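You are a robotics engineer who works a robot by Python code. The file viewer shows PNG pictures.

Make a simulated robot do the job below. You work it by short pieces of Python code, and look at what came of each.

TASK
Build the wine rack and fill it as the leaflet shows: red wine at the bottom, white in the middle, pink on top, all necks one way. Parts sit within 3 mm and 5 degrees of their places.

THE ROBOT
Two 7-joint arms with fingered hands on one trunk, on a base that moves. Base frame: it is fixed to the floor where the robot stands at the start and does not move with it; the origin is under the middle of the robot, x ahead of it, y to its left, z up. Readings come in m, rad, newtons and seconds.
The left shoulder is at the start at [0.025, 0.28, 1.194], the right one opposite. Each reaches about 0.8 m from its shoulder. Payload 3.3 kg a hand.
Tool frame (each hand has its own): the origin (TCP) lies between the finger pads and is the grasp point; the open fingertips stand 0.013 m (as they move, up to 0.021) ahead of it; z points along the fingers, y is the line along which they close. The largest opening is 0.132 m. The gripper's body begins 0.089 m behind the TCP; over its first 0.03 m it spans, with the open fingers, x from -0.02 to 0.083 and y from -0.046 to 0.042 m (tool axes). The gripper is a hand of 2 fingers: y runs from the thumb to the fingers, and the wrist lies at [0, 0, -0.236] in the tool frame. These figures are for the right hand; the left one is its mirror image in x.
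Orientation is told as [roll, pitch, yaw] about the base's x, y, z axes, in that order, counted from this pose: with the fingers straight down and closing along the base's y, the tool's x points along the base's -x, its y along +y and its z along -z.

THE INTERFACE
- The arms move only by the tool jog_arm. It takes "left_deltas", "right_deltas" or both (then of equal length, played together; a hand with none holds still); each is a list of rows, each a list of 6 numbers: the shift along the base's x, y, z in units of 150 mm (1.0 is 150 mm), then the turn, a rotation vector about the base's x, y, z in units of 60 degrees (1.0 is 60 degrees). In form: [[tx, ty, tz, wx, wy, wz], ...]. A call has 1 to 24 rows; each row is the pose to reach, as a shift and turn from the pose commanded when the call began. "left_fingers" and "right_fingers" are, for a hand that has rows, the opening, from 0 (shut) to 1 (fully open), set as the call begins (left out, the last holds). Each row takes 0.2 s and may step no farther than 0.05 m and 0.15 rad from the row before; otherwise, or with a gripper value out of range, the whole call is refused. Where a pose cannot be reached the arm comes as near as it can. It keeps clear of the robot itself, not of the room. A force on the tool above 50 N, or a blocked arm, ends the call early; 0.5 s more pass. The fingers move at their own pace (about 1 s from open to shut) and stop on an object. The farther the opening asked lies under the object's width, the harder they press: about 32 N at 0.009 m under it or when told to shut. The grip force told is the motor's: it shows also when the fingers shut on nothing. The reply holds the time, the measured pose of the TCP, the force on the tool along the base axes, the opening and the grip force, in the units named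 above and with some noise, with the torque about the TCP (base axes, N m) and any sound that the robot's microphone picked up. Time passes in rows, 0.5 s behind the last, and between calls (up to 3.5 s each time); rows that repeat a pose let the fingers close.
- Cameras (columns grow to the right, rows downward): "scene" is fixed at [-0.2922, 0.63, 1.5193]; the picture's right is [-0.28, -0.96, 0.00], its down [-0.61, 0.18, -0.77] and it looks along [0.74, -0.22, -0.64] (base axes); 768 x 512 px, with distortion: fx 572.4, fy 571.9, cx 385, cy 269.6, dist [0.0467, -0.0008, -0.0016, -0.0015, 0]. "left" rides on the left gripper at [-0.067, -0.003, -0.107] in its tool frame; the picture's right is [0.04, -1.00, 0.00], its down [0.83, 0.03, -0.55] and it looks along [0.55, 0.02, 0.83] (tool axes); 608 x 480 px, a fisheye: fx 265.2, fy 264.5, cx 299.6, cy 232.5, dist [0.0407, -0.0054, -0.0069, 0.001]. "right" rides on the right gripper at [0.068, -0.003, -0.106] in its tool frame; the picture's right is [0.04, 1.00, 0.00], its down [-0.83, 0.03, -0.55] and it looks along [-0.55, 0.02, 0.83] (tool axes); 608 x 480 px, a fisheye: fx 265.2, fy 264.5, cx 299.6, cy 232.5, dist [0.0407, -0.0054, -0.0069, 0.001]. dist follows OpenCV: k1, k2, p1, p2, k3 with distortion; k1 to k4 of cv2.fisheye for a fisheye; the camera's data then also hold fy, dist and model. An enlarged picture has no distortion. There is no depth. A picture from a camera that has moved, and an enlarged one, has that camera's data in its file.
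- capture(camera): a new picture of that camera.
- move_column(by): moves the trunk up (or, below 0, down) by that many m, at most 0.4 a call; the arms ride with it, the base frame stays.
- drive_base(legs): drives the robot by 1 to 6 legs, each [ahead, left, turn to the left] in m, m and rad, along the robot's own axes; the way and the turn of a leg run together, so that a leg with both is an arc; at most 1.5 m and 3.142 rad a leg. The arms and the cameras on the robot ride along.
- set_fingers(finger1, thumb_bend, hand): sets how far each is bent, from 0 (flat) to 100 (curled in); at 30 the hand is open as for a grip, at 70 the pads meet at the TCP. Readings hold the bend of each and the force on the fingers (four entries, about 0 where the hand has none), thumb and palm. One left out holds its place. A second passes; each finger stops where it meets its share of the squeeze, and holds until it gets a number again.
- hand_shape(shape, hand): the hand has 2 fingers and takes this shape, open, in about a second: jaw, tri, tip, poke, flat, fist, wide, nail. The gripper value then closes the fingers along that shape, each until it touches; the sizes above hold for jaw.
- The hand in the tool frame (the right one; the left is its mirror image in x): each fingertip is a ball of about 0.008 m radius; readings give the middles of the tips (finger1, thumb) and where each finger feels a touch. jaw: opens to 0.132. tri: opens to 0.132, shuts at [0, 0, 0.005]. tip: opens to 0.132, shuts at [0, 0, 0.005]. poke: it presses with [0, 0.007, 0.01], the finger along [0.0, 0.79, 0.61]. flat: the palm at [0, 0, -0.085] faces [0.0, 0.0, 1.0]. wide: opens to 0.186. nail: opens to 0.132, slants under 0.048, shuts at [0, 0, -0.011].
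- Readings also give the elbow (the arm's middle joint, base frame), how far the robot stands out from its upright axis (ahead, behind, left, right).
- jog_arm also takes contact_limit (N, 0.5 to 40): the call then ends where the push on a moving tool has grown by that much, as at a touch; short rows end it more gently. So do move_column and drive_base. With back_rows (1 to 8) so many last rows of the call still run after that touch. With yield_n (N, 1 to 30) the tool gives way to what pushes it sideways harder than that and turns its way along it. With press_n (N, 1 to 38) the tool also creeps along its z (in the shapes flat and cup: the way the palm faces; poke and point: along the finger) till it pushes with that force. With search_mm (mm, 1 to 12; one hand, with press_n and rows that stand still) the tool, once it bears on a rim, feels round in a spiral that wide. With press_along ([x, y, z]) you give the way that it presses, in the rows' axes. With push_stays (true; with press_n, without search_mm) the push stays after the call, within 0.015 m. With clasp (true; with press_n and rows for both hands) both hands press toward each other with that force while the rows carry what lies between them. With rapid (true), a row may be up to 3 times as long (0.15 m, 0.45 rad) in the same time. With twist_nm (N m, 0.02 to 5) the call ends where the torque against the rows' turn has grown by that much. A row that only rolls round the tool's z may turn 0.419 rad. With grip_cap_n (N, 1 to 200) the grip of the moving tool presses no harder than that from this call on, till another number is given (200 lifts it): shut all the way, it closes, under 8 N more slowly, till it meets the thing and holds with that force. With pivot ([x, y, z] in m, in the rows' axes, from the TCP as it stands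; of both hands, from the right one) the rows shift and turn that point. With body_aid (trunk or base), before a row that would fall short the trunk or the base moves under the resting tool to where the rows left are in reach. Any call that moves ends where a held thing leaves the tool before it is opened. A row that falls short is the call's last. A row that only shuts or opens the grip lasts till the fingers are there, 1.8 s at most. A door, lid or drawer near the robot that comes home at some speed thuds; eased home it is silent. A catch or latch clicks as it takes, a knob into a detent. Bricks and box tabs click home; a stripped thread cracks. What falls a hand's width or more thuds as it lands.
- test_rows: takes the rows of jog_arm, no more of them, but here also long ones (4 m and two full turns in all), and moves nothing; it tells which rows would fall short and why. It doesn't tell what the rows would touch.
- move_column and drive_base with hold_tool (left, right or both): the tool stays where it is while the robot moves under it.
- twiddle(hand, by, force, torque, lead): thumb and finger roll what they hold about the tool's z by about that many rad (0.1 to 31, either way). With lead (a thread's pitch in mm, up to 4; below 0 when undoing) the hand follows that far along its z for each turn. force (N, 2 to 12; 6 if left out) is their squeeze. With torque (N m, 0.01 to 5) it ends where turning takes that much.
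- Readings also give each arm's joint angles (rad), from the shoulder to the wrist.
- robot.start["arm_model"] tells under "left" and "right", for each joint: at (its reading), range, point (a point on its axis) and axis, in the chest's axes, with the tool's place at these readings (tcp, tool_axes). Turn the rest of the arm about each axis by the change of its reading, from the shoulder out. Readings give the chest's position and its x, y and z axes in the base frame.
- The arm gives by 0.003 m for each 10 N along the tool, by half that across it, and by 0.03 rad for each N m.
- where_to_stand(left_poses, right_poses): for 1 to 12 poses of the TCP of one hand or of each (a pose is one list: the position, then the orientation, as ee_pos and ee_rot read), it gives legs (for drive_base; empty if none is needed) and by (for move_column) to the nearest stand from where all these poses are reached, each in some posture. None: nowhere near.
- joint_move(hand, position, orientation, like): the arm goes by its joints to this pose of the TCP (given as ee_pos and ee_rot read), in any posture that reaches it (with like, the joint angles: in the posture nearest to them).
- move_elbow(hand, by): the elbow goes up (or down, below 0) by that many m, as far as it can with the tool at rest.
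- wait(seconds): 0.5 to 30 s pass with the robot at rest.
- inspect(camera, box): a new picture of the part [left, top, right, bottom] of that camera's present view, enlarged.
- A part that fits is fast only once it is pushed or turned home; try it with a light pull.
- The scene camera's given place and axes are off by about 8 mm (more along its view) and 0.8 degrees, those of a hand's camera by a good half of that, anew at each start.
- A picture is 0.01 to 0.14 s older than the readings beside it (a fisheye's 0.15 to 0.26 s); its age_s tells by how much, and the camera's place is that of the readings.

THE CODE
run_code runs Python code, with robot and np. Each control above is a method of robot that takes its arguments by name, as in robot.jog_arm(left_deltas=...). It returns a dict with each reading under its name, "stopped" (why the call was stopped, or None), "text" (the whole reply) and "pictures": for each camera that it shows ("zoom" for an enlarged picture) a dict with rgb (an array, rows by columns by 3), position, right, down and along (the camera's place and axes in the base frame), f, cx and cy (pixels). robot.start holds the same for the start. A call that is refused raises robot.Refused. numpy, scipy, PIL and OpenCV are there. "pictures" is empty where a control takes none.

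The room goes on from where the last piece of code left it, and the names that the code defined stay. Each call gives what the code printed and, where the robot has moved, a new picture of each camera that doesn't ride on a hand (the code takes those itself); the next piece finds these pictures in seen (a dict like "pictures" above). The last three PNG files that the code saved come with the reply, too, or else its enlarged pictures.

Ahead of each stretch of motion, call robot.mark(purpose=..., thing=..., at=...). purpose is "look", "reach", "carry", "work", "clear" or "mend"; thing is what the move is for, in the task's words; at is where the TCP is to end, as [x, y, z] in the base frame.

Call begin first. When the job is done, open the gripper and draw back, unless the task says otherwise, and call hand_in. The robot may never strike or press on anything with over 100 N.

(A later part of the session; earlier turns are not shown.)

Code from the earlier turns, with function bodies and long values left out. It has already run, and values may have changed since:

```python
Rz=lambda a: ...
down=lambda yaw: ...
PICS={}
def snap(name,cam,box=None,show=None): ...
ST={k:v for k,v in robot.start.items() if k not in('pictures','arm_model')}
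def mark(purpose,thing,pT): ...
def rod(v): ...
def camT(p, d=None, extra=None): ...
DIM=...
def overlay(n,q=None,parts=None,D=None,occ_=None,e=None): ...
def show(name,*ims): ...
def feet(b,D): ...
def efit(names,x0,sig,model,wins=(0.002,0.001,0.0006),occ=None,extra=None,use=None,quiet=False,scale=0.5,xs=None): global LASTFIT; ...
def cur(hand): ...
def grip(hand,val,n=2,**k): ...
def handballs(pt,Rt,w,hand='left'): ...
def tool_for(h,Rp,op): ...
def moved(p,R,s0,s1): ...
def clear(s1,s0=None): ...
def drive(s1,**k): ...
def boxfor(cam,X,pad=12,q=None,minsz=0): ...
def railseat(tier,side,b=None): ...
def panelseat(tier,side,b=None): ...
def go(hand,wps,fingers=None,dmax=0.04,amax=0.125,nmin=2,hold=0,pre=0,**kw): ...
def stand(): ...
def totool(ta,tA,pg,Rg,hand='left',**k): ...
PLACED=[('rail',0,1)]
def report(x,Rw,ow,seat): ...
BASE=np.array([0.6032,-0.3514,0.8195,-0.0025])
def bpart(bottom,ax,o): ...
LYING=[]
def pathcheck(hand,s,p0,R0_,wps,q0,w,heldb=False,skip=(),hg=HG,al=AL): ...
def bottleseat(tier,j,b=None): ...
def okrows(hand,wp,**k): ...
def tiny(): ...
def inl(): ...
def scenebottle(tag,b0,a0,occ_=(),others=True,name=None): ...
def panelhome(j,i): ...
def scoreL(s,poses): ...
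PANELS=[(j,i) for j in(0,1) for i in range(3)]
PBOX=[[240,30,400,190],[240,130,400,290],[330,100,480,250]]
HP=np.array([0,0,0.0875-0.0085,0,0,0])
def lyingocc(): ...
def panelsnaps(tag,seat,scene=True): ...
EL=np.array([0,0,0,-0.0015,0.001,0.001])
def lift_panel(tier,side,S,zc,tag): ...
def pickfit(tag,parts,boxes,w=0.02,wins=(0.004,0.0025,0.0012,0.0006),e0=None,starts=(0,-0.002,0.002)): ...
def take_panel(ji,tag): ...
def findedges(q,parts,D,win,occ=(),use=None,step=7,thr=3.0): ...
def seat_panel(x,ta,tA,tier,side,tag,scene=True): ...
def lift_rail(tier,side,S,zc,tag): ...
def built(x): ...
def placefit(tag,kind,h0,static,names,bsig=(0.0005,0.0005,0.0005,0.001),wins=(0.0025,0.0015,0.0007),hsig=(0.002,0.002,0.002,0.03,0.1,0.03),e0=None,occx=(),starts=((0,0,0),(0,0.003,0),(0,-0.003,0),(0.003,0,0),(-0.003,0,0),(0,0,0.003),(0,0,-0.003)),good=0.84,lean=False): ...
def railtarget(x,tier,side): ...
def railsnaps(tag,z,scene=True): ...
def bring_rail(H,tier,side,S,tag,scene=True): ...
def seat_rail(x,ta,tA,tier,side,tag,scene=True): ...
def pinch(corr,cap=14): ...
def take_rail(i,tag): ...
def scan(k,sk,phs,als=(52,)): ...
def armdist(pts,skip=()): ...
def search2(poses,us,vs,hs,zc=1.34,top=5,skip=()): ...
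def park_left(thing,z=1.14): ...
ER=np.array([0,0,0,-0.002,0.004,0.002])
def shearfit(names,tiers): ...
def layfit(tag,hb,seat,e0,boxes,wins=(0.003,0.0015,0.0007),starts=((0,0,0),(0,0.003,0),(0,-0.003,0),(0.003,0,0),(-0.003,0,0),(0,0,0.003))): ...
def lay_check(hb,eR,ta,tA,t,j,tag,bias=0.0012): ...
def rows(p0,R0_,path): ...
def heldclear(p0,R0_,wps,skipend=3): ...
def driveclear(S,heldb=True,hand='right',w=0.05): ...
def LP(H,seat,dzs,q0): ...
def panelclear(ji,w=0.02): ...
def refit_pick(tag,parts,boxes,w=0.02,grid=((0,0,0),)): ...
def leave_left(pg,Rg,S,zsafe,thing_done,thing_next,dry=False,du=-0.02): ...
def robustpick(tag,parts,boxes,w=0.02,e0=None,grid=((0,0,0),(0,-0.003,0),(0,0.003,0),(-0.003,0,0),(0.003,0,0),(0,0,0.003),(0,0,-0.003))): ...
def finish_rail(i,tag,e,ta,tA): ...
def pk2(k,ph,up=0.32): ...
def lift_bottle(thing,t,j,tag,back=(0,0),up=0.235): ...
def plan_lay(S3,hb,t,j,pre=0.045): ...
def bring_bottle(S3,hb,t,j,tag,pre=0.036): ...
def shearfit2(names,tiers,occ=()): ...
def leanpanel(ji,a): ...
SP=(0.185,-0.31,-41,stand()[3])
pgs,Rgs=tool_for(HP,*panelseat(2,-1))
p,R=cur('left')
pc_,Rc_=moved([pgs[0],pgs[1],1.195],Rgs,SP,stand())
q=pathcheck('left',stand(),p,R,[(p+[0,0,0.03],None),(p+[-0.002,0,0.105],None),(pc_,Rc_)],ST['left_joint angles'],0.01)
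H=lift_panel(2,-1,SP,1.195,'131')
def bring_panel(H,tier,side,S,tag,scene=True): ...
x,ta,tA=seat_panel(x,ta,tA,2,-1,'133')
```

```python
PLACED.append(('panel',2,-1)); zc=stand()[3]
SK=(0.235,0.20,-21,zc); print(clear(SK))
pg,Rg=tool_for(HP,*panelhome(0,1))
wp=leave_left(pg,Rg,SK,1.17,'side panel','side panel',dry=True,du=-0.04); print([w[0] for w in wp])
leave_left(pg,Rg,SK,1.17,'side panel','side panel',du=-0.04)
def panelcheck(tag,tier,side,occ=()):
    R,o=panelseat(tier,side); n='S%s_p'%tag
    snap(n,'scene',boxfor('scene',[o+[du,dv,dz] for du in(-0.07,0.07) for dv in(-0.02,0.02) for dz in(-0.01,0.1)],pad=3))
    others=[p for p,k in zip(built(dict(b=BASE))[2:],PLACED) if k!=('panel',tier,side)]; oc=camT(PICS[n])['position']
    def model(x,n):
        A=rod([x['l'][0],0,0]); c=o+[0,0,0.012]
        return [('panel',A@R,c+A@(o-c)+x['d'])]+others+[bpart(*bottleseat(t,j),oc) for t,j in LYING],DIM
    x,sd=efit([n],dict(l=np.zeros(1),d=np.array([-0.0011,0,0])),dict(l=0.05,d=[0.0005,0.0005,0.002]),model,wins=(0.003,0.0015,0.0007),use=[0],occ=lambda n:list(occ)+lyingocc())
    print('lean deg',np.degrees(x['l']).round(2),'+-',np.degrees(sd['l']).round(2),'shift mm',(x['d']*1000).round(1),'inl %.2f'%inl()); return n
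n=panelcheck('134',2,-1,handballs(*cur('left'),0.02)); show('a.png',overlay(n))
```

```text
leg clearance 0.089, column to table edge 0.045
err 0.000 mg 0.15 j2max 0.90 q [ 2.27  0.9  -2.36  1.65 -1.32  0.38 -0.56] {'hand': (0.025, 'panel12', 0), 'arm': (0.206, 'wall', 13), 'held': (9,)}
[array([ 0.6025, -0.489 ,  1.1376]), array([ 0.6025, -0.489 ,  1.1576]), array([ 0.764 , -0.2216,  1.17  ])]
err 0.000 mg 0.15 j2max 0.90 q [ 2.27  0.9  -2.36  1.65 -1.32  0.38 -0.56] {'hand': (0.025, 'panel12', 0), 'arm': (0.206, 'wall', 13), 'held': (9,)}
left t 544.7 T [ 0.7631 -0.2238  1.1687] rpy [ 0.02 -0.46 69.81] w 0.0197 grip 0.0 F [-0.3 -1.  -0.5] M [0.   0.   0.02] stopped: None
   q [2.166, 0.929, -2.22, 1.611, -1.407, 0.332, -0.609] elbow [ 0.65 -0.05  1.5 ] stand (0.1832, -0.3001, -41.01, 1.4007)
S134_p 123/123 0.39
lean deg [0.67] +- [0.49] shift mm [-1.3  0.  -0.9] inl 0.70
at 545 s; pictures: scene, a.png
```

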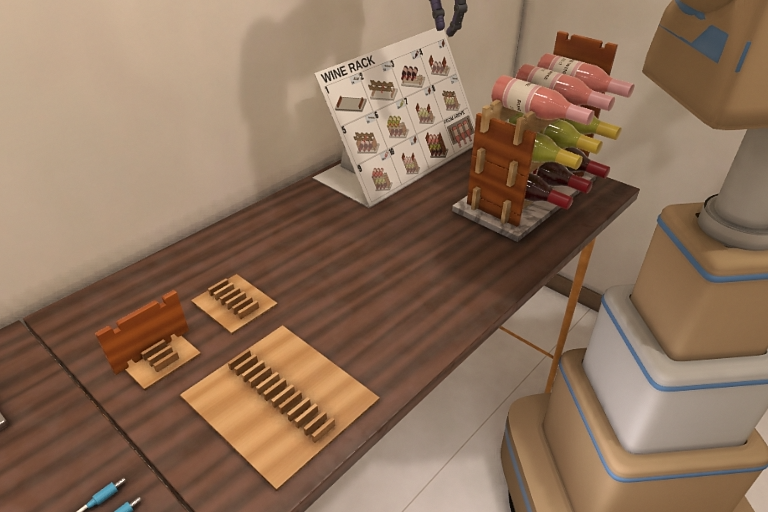

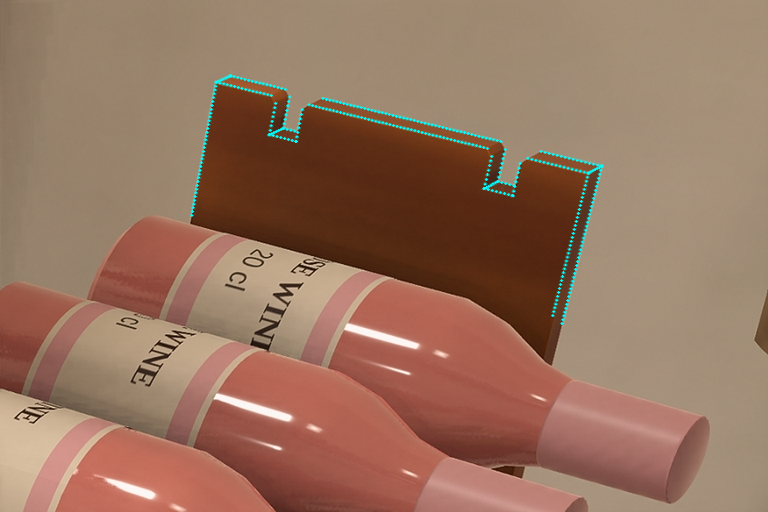

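```python
snap('S135_p','scene',[85,275,215,395]); best=None
for a0 in(-0.12,0,0.06,0.12):
    x_,sd=efit(['S135_p'],dict(a=np.array([a0]),d=np.zeros(3)),dict(a=0.05,d=[0.002,0.002,0.0005]),lambda x,n:([(lambda P:(P[0],P[1],P[2]+x['d']))(leanpanel((0,1),x['a'][0]))],DIM),wins=(0.003,0.0015,0.0007),quiet=True)
    print(a0,np.degrees(x_['a']),x_['d']*1000,inl())
    if best is None or inl()>best[0]: best=(inl(),x_,LASTFIT)
LASTFIT=best[2]; LP_=best[1]; show('a.png',overlay('S135_p'))
```

```text
-0.12 [-6.4449] [0.6004 0.8856 0.0307] 0.3879781420765027
0 [-0.1555] [0.688  0.067  0.0375] 0.7277777777777777
0.06 [-0.1397] [0.6949 0.0635 0.0238] 0.7277777777777777
0.12 [6.4721] [-0.3968 -0.112  -0.0247] 0.3917525773195876
at 545 s; pictures: a.png
```

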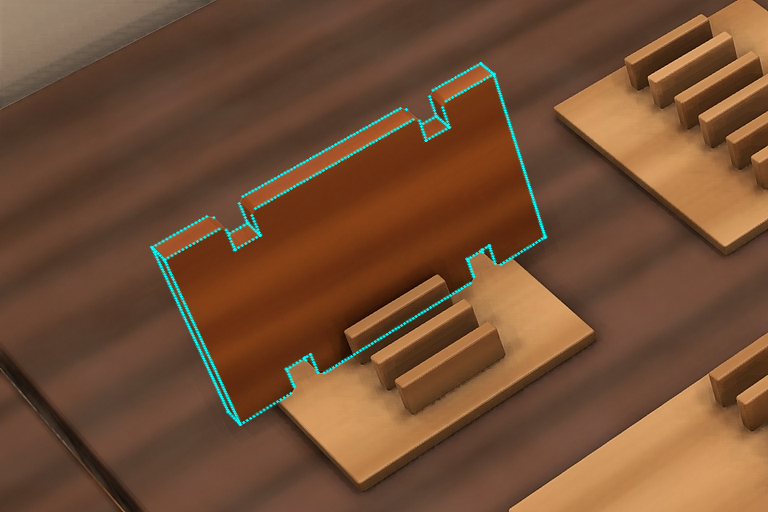

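```python
print(driveclear(SK,False,'right',0.06),driveclear(SK,False,'left',0.02))
mark('reach','side panel',pg); drive(SK)
wp=[(pg+[0,0,0.035],Rg)]; okrows('left',wp+[(pg,None)])
go('left',wp,dmax=0.035,hold=1)
parts=[('panel',*panelhome(0,1))]
e,(ta,tA)=robustpick('136',parts,PBOX[:2]); print((pg-ta)*1000)
show('a.png',overlay('L136_1'),overlay('L136_2'))
```

```text
(0.105, 'panel12') (0.115, 'lying2+1')
leg clearance 0.089, column to table edge 0.045
drove to (0.2328, 0.2036, -20.73, 1.401) t 548.2 None
left t 551.1 T [0.793  0.4735 0.9255] rpy [-0.09 -0.16 90.37] w 0.0197 grip 0.0 F [-0.  -0.7  0.2] M [ 0.03  0.01 -0.03] stopped: None
   q [1.412, 0.691, -2.168, 1.005, -0.895, 0.237, -0.766] elbow [0.63 0.53 1.35] stand (0.2329, 0.2033, -20.73, 1.3995)
inliers [0.76, 0.94, 0.66, 0.77, 0.76, 0.83, 0.79] e [-0.002  -0.0001 -0.0003 -0.002  -0.001   0.0008]
[  2.916    0.2018 -35.0797]
at 551 s; pictures: scene, a.png
```

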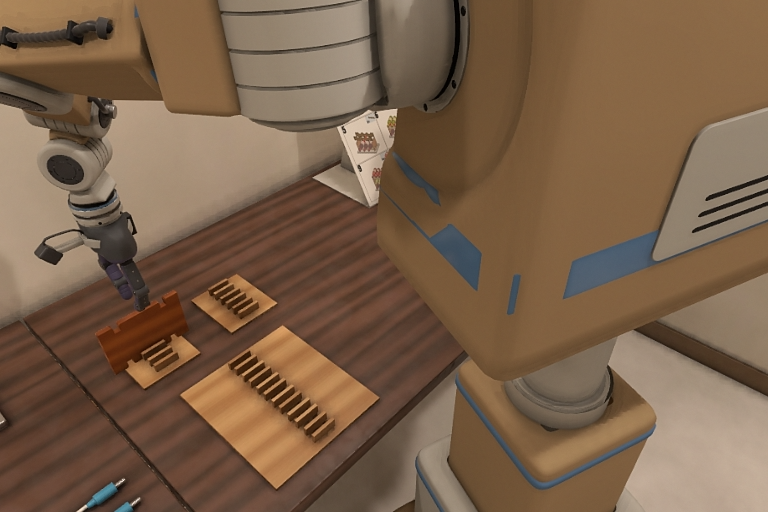

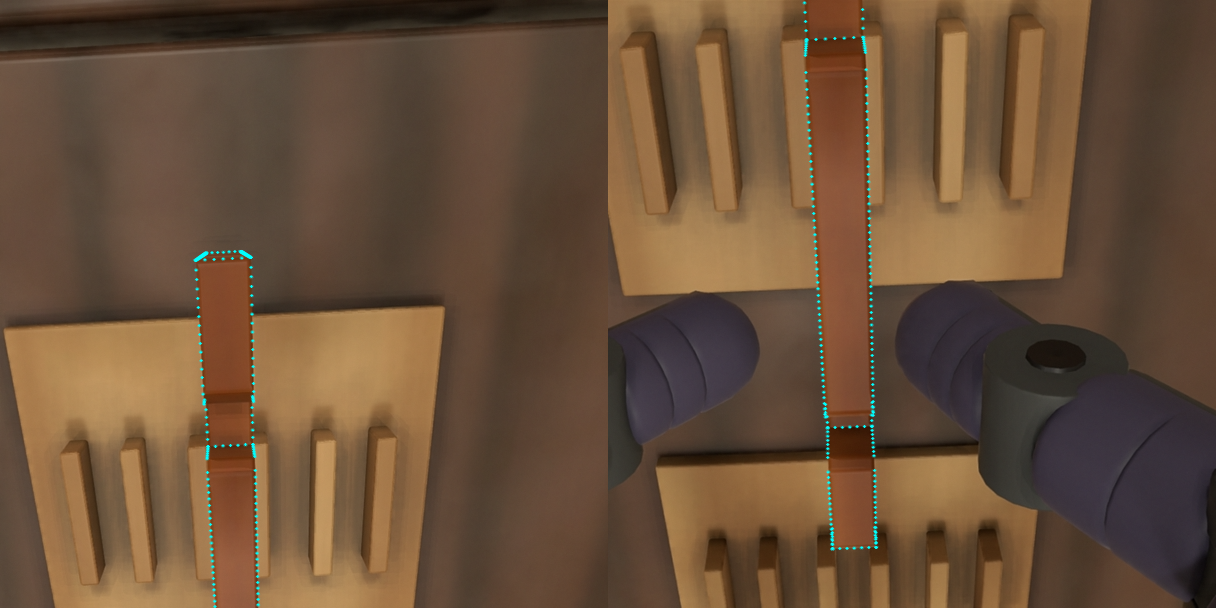

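```python
totool(ta,tA,pg+[0,0,-0.0005],Rg,dmax=0.008,contact_limit=3)
e,(ta,tA)=robustpick('137',parts,PBOX[:2],e0=e); print((pg-ta)*1000,ST['left_finger forces'])
if np.abs(pg-ta).max()>0.0032 or inl()<0.6: show('a.png',overlay('L137_1'),overlay('L137_2')); raise Exception('off')
grip('left',0,grip_cap_n=14); PANELS.remove((0,1))
SP=(0.19,-0.16,-27,stand()[3]); print(clear(SP))
H=lift_panel(2,1,SP,1.19,'138')
```

```text
left t 553.0 T [0.7962 0.4746 0.8894] rpy [-0.01 -0.18 90.36] w 0.0197 grip 0.0 F [-0.1 -0.  -0.5] M [-0.    0.04  0.  ] stopped: None
   q [1.297, 0.597, -2.187, 0.803, -0.819, 0.314, -0.798] elbow [0.62 0.51 1.32] stand (0.2329, 0.2033, -20.73, 1.3995)
inliers [0.95, 0.96, 0.87, 0.94, 0.95, 0.95, 0.95] e [-0.0026 -0.0001 -0.0004 -0.0017 -0.      0.0033]
[-0.6029 -1.7627 -1.427 ] [0.0, 0.1, 0.0, 0.1, 0.0, 0.0]
left t 554.5 T [0.796  0.4744 0.8893] rpy [-0.03 -0.16 90.36] w 0.0051 grip 14.3 F [ 0.  -0.6  0. ] M [ 0.02 -0.02 -0.01] stopped: None
   q [1.295, 0.597, -2.187, 0.803, -0.819, 0.312, -0.796] elbow [0.62 0.51 1.32] stand (0.2329, 0.2033, -20.73, 1.3995)
   >> left_touch: [[-0.0004, 0.0055, 0.0046], [0.0004, -0.0048, 0.0045]]
   fingers [12.6, 0.1, 0.0, 0.0, 12.3, 0.0] [[0.0002, 0.0101, 0.005], [-0.0001, -0.0091, 0.0034]]
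leg clearance 0.143, column to table edge 0.056
[0.6502 0.192  1.19  ]
left t 559.8 T [0.6493 0.1935 1.1907] rpy [0.05 0.21 6.08] w 0.0055 grip 14.2 F [-0.3 -0.4 -0.7] M [ 0.02 -0.01  0.  ] stopped: None
   q [2.082, 0.199, -1.969, 1.653, -1.239, 0.475, -1.241] elbow [0.6  0.4  1.54] stand (0.2329, 0.2033, -20.73, 1.4032)
   >> left_touch: [[0.0, 0.005, 0.0053], [-0.0002, -0.0039, 0.0042]]
held [ 0.      0.0014  0.0776  0.0031 -0.0112 -0.0001] inliers 0.95 sd [0.     0.0001 0.0002 0.0017 0.0039 0.0008]
at 560 s; pictures: scene, a.png
```

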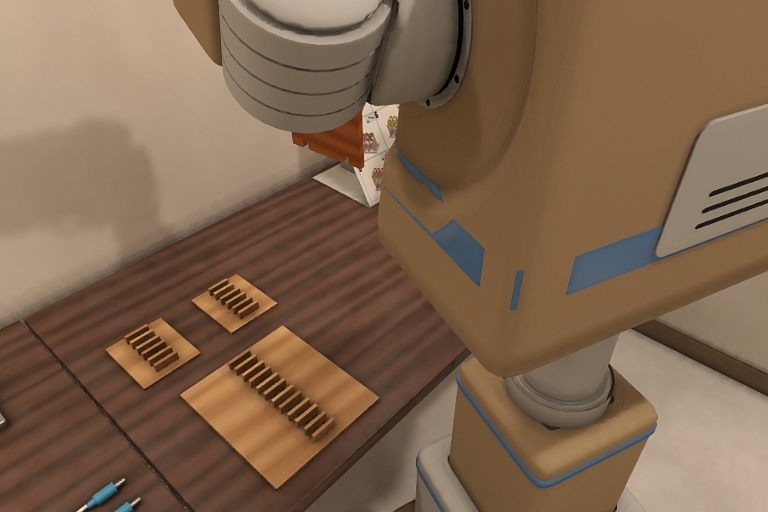

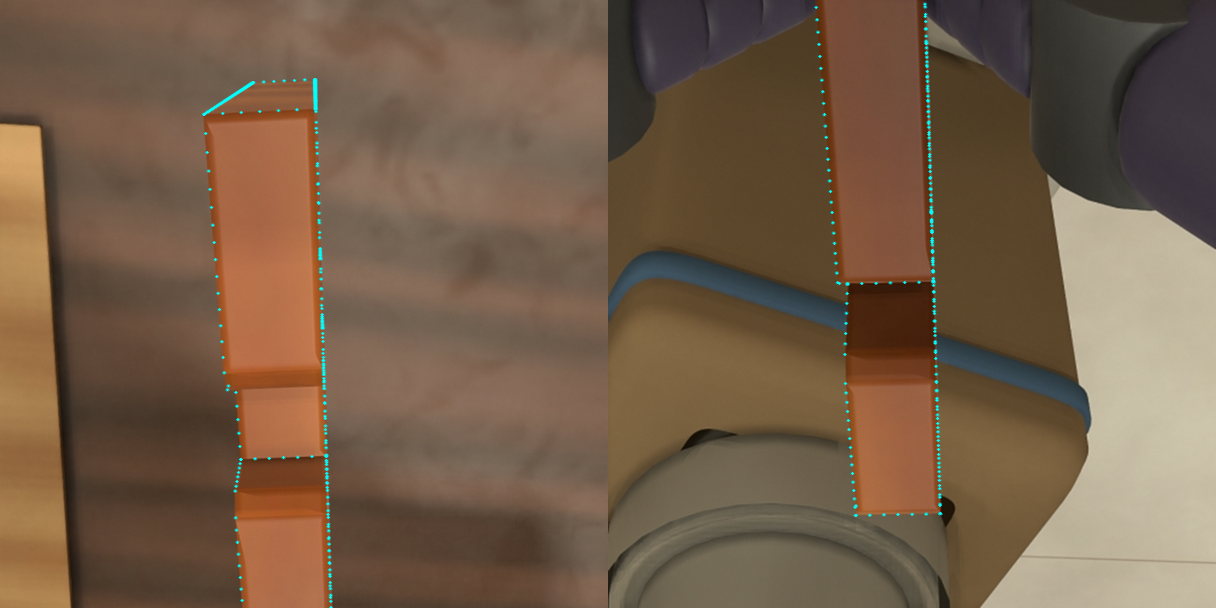

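```python
print(driveclear(SP,False,'left',0.01),driveclear(SP,False,'right',0.06))
x,ta,tA=bring_panel(H,2,1,SP,'139')
```

```text
(0.097, 'lying2+1') (0.101, 'panel12')
leg clearance 0.143, column to table edge 0.056
drove to (0.1925, -0.1595, -26.69, 1.4026) t 562.6 None
now [ 0.606  -0.2137  1.19  ] to [ 0.6049 -0.2169  1.1467]
left t 564.2 T [ 0.6037 -0.2176  1.1483] rpy [ 0.56  0.03 -0.26] w 0.0055 grip 14.2 F [-1.   0.5 -0.5] M [0.01 0.01 0.04] stopped: None
   q [1.986, 0.169, -2.0, 1.639, -1.197, 0.384, -1.222] elbow [ 0.59 -0.02  1.51] stand (0.1926, -0.1593, -26.69, 1.4024)
   >> left_touch: [[0.0004, 0.005, 0.005], [0.0, -0.0043, 0.0039]]
inliers [0.66, 0.73, 0.53, 0.59, 0.47, 0.71, 0.51, 0.48] 
h [ 0.0001  0.0014  0.0777  0.0007 -0.0094  0.0006] e [ 0.0047  0.0028 -0.0037  0.0005  0.0015 -0.0009] b [ 0.6022 -0.3516  0.8193 -0.0028]
offset mm [  0.2  -2.2 -36. ] rot deg [-0.29 -0.15  0.28]
at 564 s; pictures: scene, a.png, b.png
```

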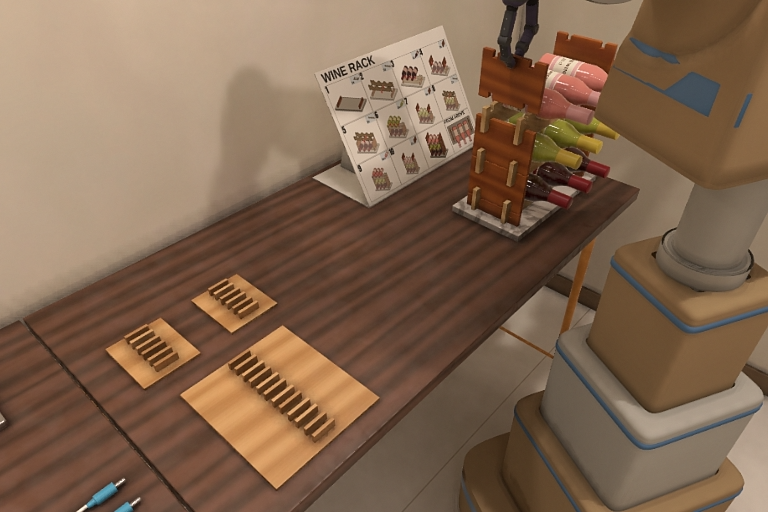

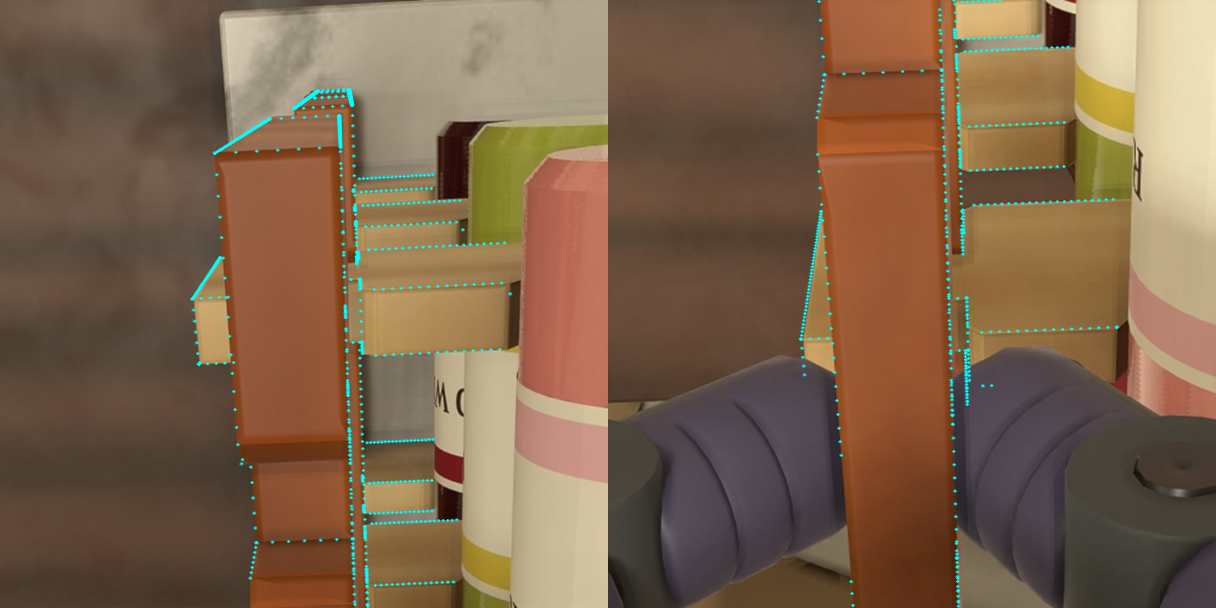

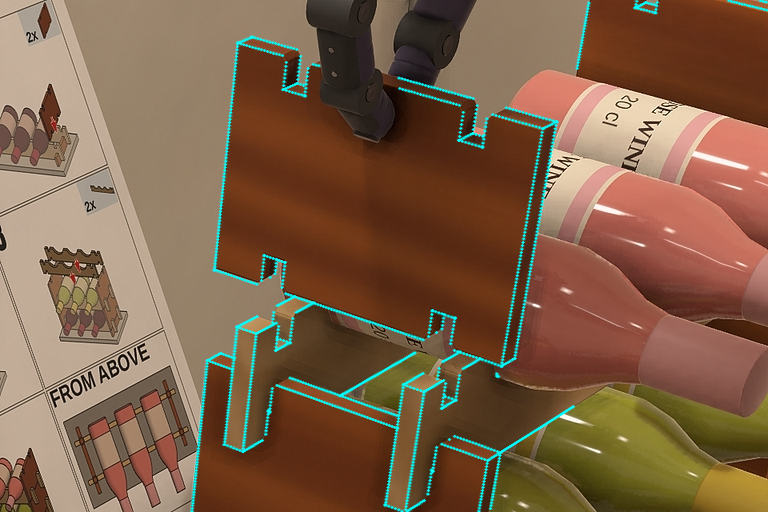

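```python
x,ta,tA=seat_panel(x,ta,tA,2,1,'140')
```

```text
left t 567.2 T [ 0.6041 -0.2185  1.1113] rpy [0.12 0.08 0.16] w 0.0055 grip 14.9 F [-1.  -0.3  1.7] M [ 0.01  0.04 -0.02] stopped: stopped in row 11 (left hand): the force on the tool changed by as much as was asked; the commanded pose now lies on the row's line, as far along as the tool got
   q [1.901, 0.166, -2.03, 1.63, -1.15, 0.3, -1.213] elbow [ 0.59 -0.02  1.49] stand (0.1926, -0.1593, -26.69, 1.4024)
   >> left_touch: [[0.0008, 0.0055, 0.0045], [0.0, -0.0041, 0.004]]
left above seat mm: -1.0
inliers [0.8, 0.79, 0.79, 0.79] 
h [ 0.0001  0.0014  0.0772  0.0037 -0.009  -0.0001] e [-0.0025  0.0037 -0.0015  0.0005  0.002  -0.0009] b [ 0.6024 -0.3517  0.819  -0.003 ]
offset mm [0.2 0.2 0.2] rot deg [ 0.54 -0.08 -0.25]
at 567 s; pictures: scene, a.png
```

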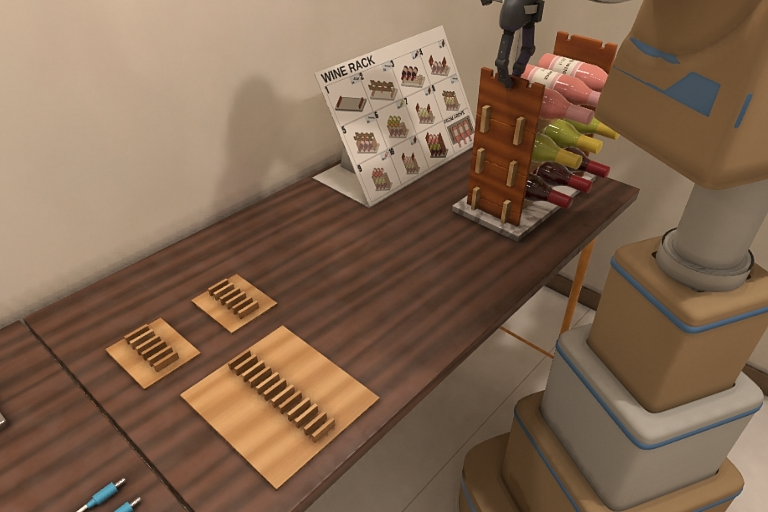

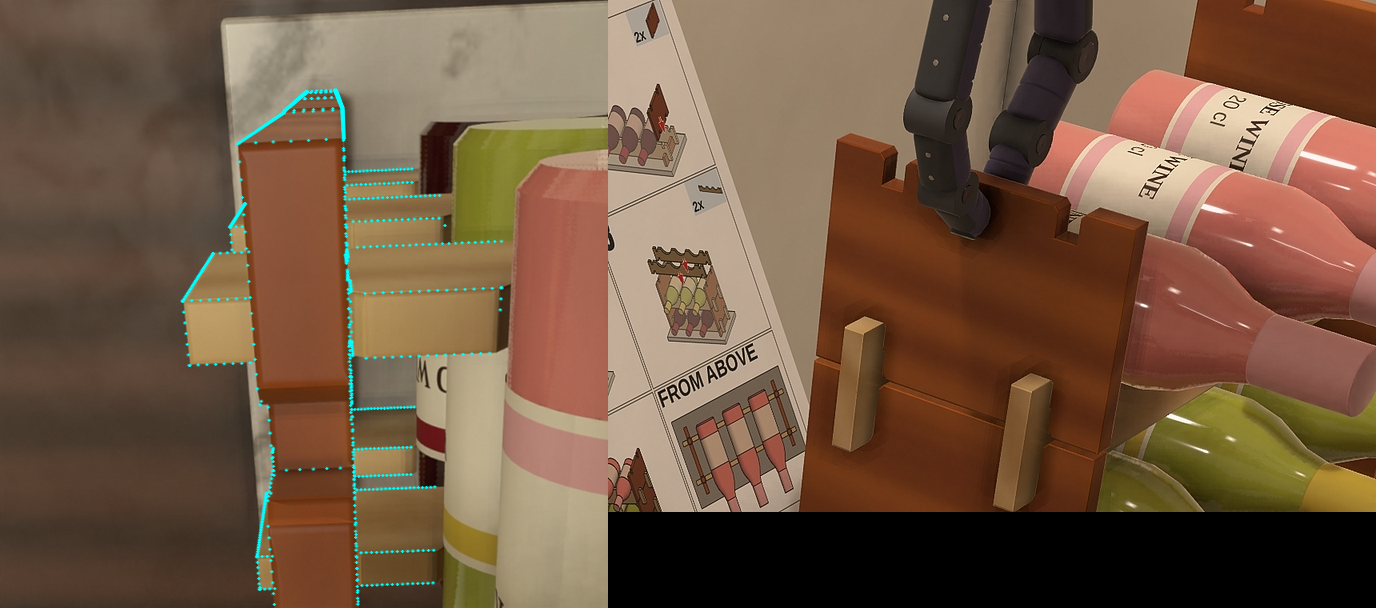

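```python
PLACED.append(('panel',2,1))
p,R=cur('left'); s=stand(); park=np.array([s[0],s[1],0])+Rz(s[2])@[0.31,0.29,1.195]
wp=[(p+[0,0,0.035],None),(p+[0,0.008,0.07],None),(park,down(s[2]+50))]
q=pathcheck('left',s,p+[0,0,0.028],R,wp,ST['left_joint angles'],0.04); assert q[1]<1.2
okrows('left',wp); mark('clear','side panel',park)
go('left',wp,fingers=0.04/0.132,pre=1,dmax=0.04)
SE=(0.0,-0.10,-26.7,stand()[3]); print(driveclear(SE,False,'left',0.04),driveclear(SE,False,'right',0.06),clear(SE),cur('right')[0],moved(*cur('right'),stand(),SE)[0],moved(*cur('left'),stand(),SE)[0])
n=panelcheck('141',2,1,handballs(*cur('left'),0.04)); show('a.png',overlay(n))
snap('L141_0','left',show='b.png')
```

```text
err 0.000 mg 0.25 j2max 0.75 q [ 2.35  0.75 -2.14  2.26 -1.22  0.4  -0.85] {'hand': (0.035, 'panel13', 0), 'arm': (0.218, 'panel13', 0), 'held': (9,)}
left t 570.4 T [ 0.5989 -0.0354  1.1948] rpy [ 0.19 -0.16 23.35] w 0.0402 grip 0.0 F [-0.1  0.5  0.7] M [-0.02  0.02 -0.02] stopped: None
   q [2.292, 0.766, -2.094, 2.246, -1.262, 0.391, -0.857] elbow [0.58 0.17 1.54] stand (0.1926, -0.1593, -26.69, 1.4026)
(0.159, 'panel13') (0.117, 'panel12') leg clearance 0.141, column to table edge 0.091 [ 0.4716 -0.5729  1.2222] [ 0.2789 -0.5137  1.2222] [0.4064 0.0238 1.1948]
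S141_p 182/183 0.51
lean deg [-0.15] +- [0.16] shift mm [-1.4 -0.2 -0.6] inl 0.84
at 570 s; pictures: scene, a.png, b.png
```

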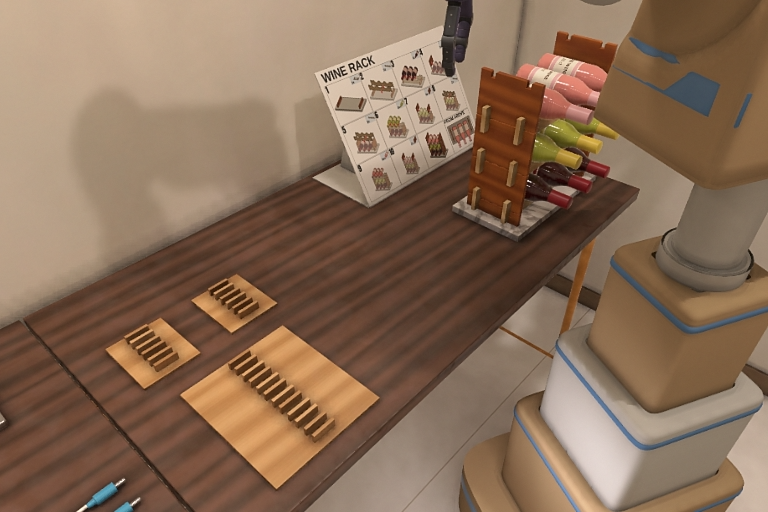

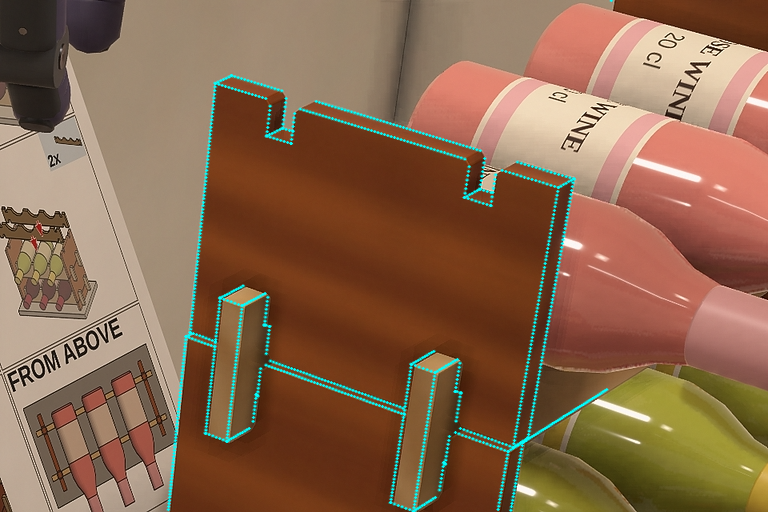

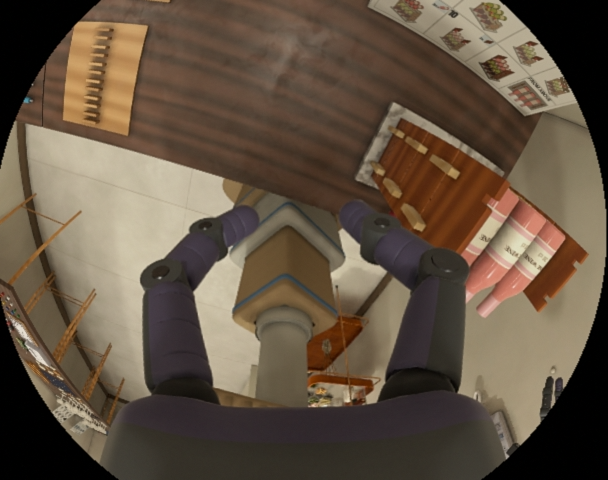

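```python
snap('R142_0','right')
mark('clear','wine rack',moved(*cur('left'),stand(),SE)[0]); drive(SE)
snap('S143_a','scene',[460,55,570,150]); snap('S143_b','scene',[450,140,570,240]); snap('S143_c','scene',[535,25,645,125]); snap('S143_d','scene',[535,95,640,215])
shearfit2(['S143_a','S143_b','S143_c','S143_d'],[0,1,2],handballs(*cur('left'),0.04))
for t in (0,1,2):
    for j in(-1,0,1): print(t,j,end=' '); scenebottle('143',*bottleseat(t,j),handballs(*cur('left'),0.04))
snap('S143_f','scene',[400,10,700,250]); snap('R143_0','right'); snap('L143_0','left')
show('a.png',PICS['S143_f']['rgb']); show('b.png',PICS['R142_0']['rgb'],PICS['R143_0']['rgb'],PICS['L143_0']['rgb'])
```

```text
leg clearance 0.141, column to table edge 0.091
drove to (-0.003, -0.0939, -26.92, 1.4037) t 572.6 None
S143_a 278/294 0.61 | S143_b 450/465 0.52 | S143_c 149/153 0.76 | S143_d 312/336 0.53
{'d0': array([-0.3,  0.2,  0.5]), 'd1': array([-0.9,  0.3,  0.2]), 'd2': array([-1.8,  0.9,  0.2])} {'d0': array([0.1, 0.2, 0.2]), 'd1': array([0.1, 0.1, 0.1]), 'd2': array([0.1, 0.1, 0.1])}
0 -1 scene sees it off by mm [-0.6  0.  -0.3] inliers 0.91
0 0 scene sees it off by mm [-1.7  0.1 -0. ] inliers 0.85
0 1 scene sees it off by mm [-1.5  0.  -0.4] inliers 0.91
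1 -1 scene sees it off by mm [-0.3  0.  -0.5] inliers 0.93
1 0 scene sees it off by mm [-0.1  0.  -0.6] inliers 0.79
1 1 scene sees it off by mm [-0.3  0.1 -0.6] inliers 0.66
2 -1 scene sees it off by mm [-1.4  0.1 -0.8] inliers 0.94
2 0 scene sees it off by mm [-1.4  0.2 -0.9] inliers 0.75
2 1 scene sees it off by mm [-1.6  0.1 -0.5] inliers 0.58
at 573 s; pictures: scene, a.png, b.png
```

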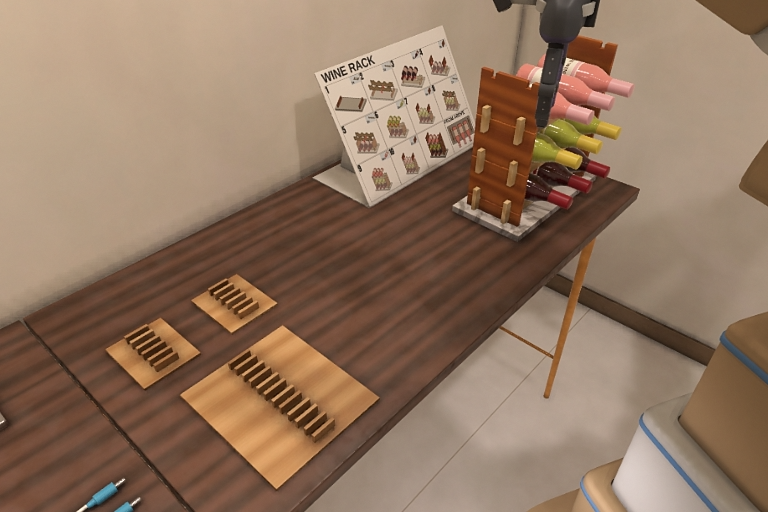

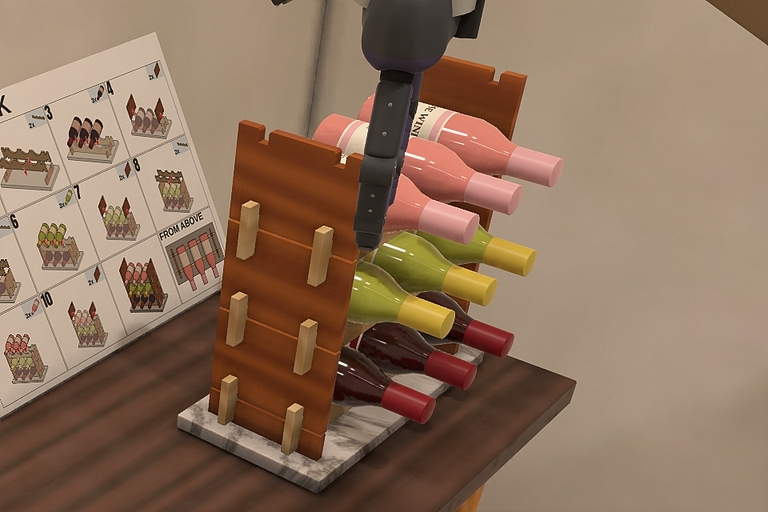

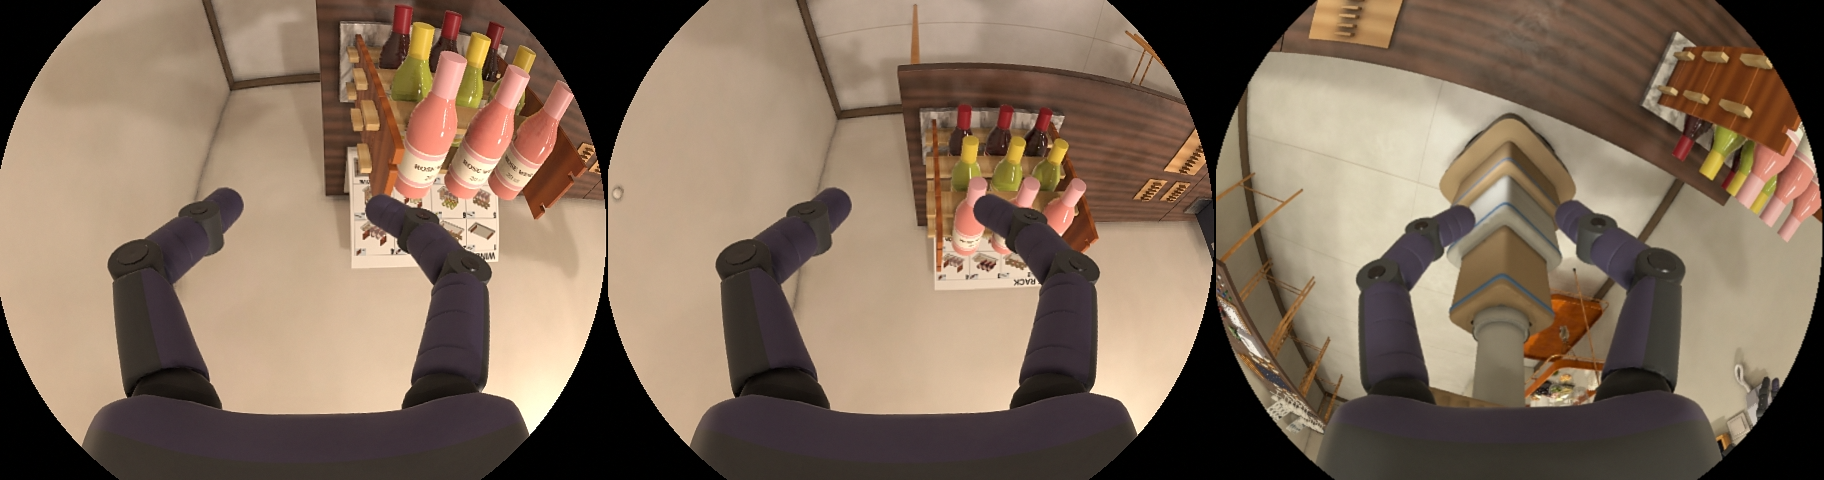

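```python
pts_=[BASE[:3]+[du,dv,dz] for du in(-0.14,0.09) for dv in(-0.17,0.17) for dz in(-0.02,0.31)]
snap('R144_a','right',[305,95,400,190]); snap('R144_b','right',[305,175,400,275]); snap('R144_c','right',[395,95,495,255])
snap('L144_a','left',[420,25,520,125]); snap('L144_b','left',[480,40,600,160]); snap('L144_c','left',[450,110,605,250])
names=['R144_a','R144_b','R144_c','L144_a','L144_b','L144_c']
def model(x,n):
    P=feet(BASE,DIM)
    for k,t,s in PLACED:
        R,o=(railseat if k=='rail' else panelseat)(t,s); P.append((k,R,o+x['d%d'%t]))
    o=camT(PICS[n])['position']
    return P+[bpart(bottleseat(t,j)[0]+x['d%d'%t]+[x['b%d'%t][j+1],0,0],bottleseat(t,j)[1],o) for t,j in LYING],DIM
x0={'eR144':ER.copy(),'eL144':EL.copy()}; sg={'eR144':[0.005]*6,'eL144':[0.005]*6}
for t in range(3): x0['d%d'%t]=np.zeros(3); sg['d%d'%t]=0.0003 if t==0 else 0.002; x0['b%d'%t]=np.zeros(3); sg['b%d'%t]=0.002
ocs={'R':handballs(*cur('right'),0.06),'L':handballs(*cur('left'),0.04)}
xx,sd=efit(names,x0,sg,model,wins=(0.005,0.003,0.0015,0.001),occ=lambda n:ocs[n[0]])
for k in xx: print(k,(xx[k]*1000).round(1),(sd[k]*1000).round(1))
show('a.png',*[overlay(n) for n in names[:3]]); show('b.png',*[overlay(n) for n in names[3:]])
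```

```text
R144_a 597/604 0.81 | R144_b 503/507 0.69 | R144_c 547/580 0.86 | L144_a 509/524 0.59 | L144_b 499/534 0.53 | L144_c 494/524 0.52
eR144 [-3.   1.5  1.2  0.4  4.4  3.9] [0.4 0.5 0.3 0.3 0.3 0.3]
eL144 [-2.8  4.  -3.4  1.5  1.6  1.2] [0.5 0.6 0.6 0.4 0.3 0.3]
d0 [ 0.1 -0.2 -0.1] [0.1 0.1 0.2]
b0 [-0.2 -1.  -0.9] [0.2 0.2 0.3]
d1 [ 0.2 -0.6 -0.7] [0.1 0.1 0.2]
b1 [0.5 0.4 0.3] [0.2 0.2 0.2]
d2 [ 0.  -0.6 -0.9] [0.2 0.1 0.2]
b2 [-0.3 -0.2  0. ] [0.1 0.1 0.1]
at 573 s; pictures: a.png, b.png
```

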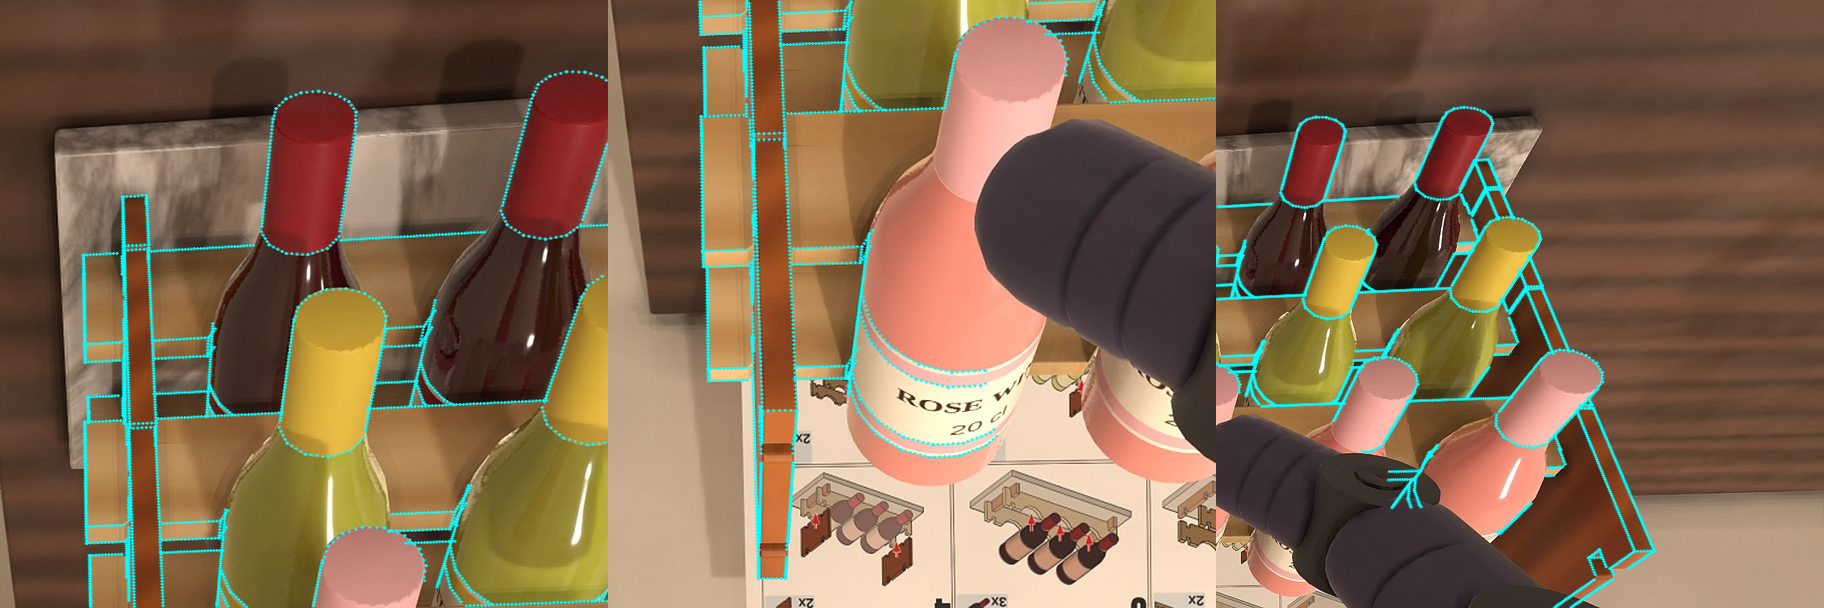

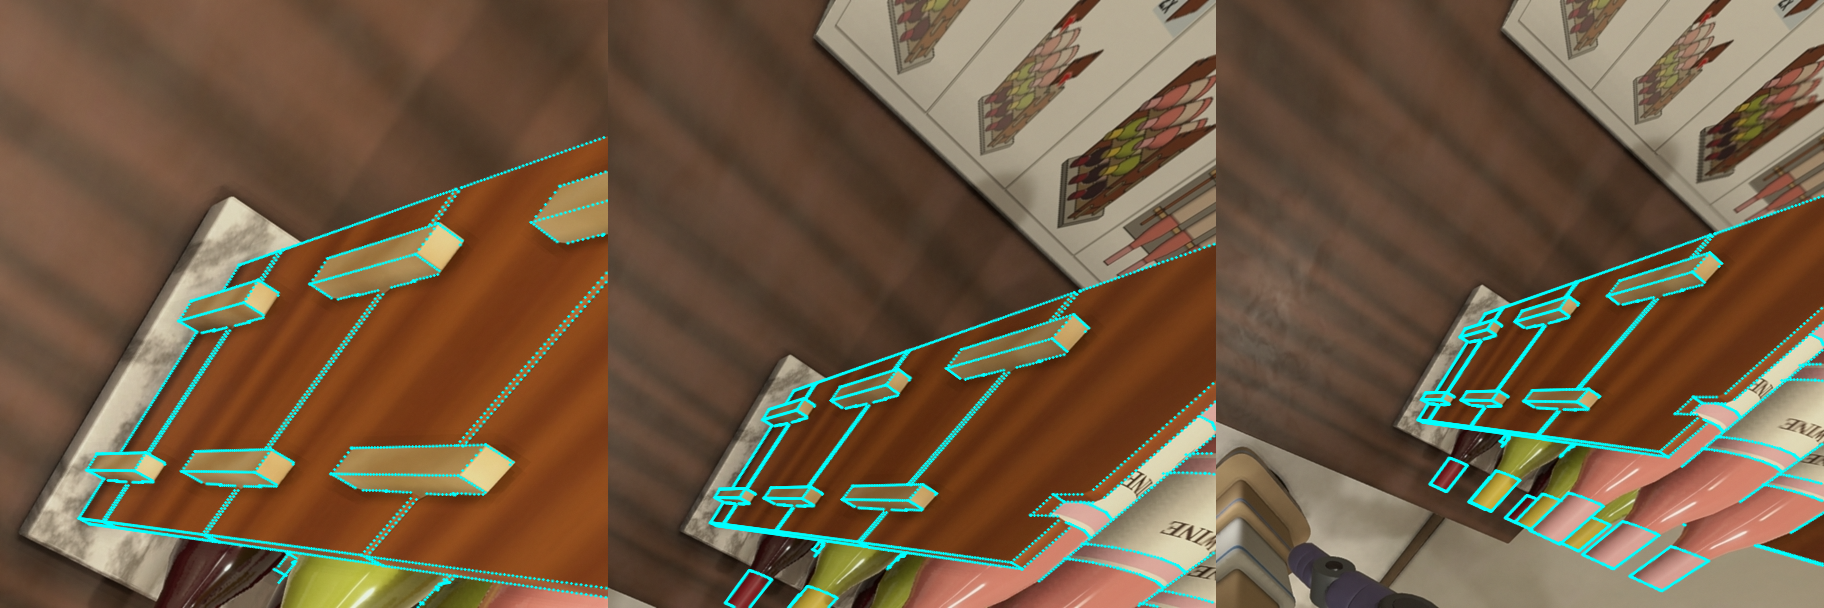

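Request:
hand_in()

```text
Handed in.
```

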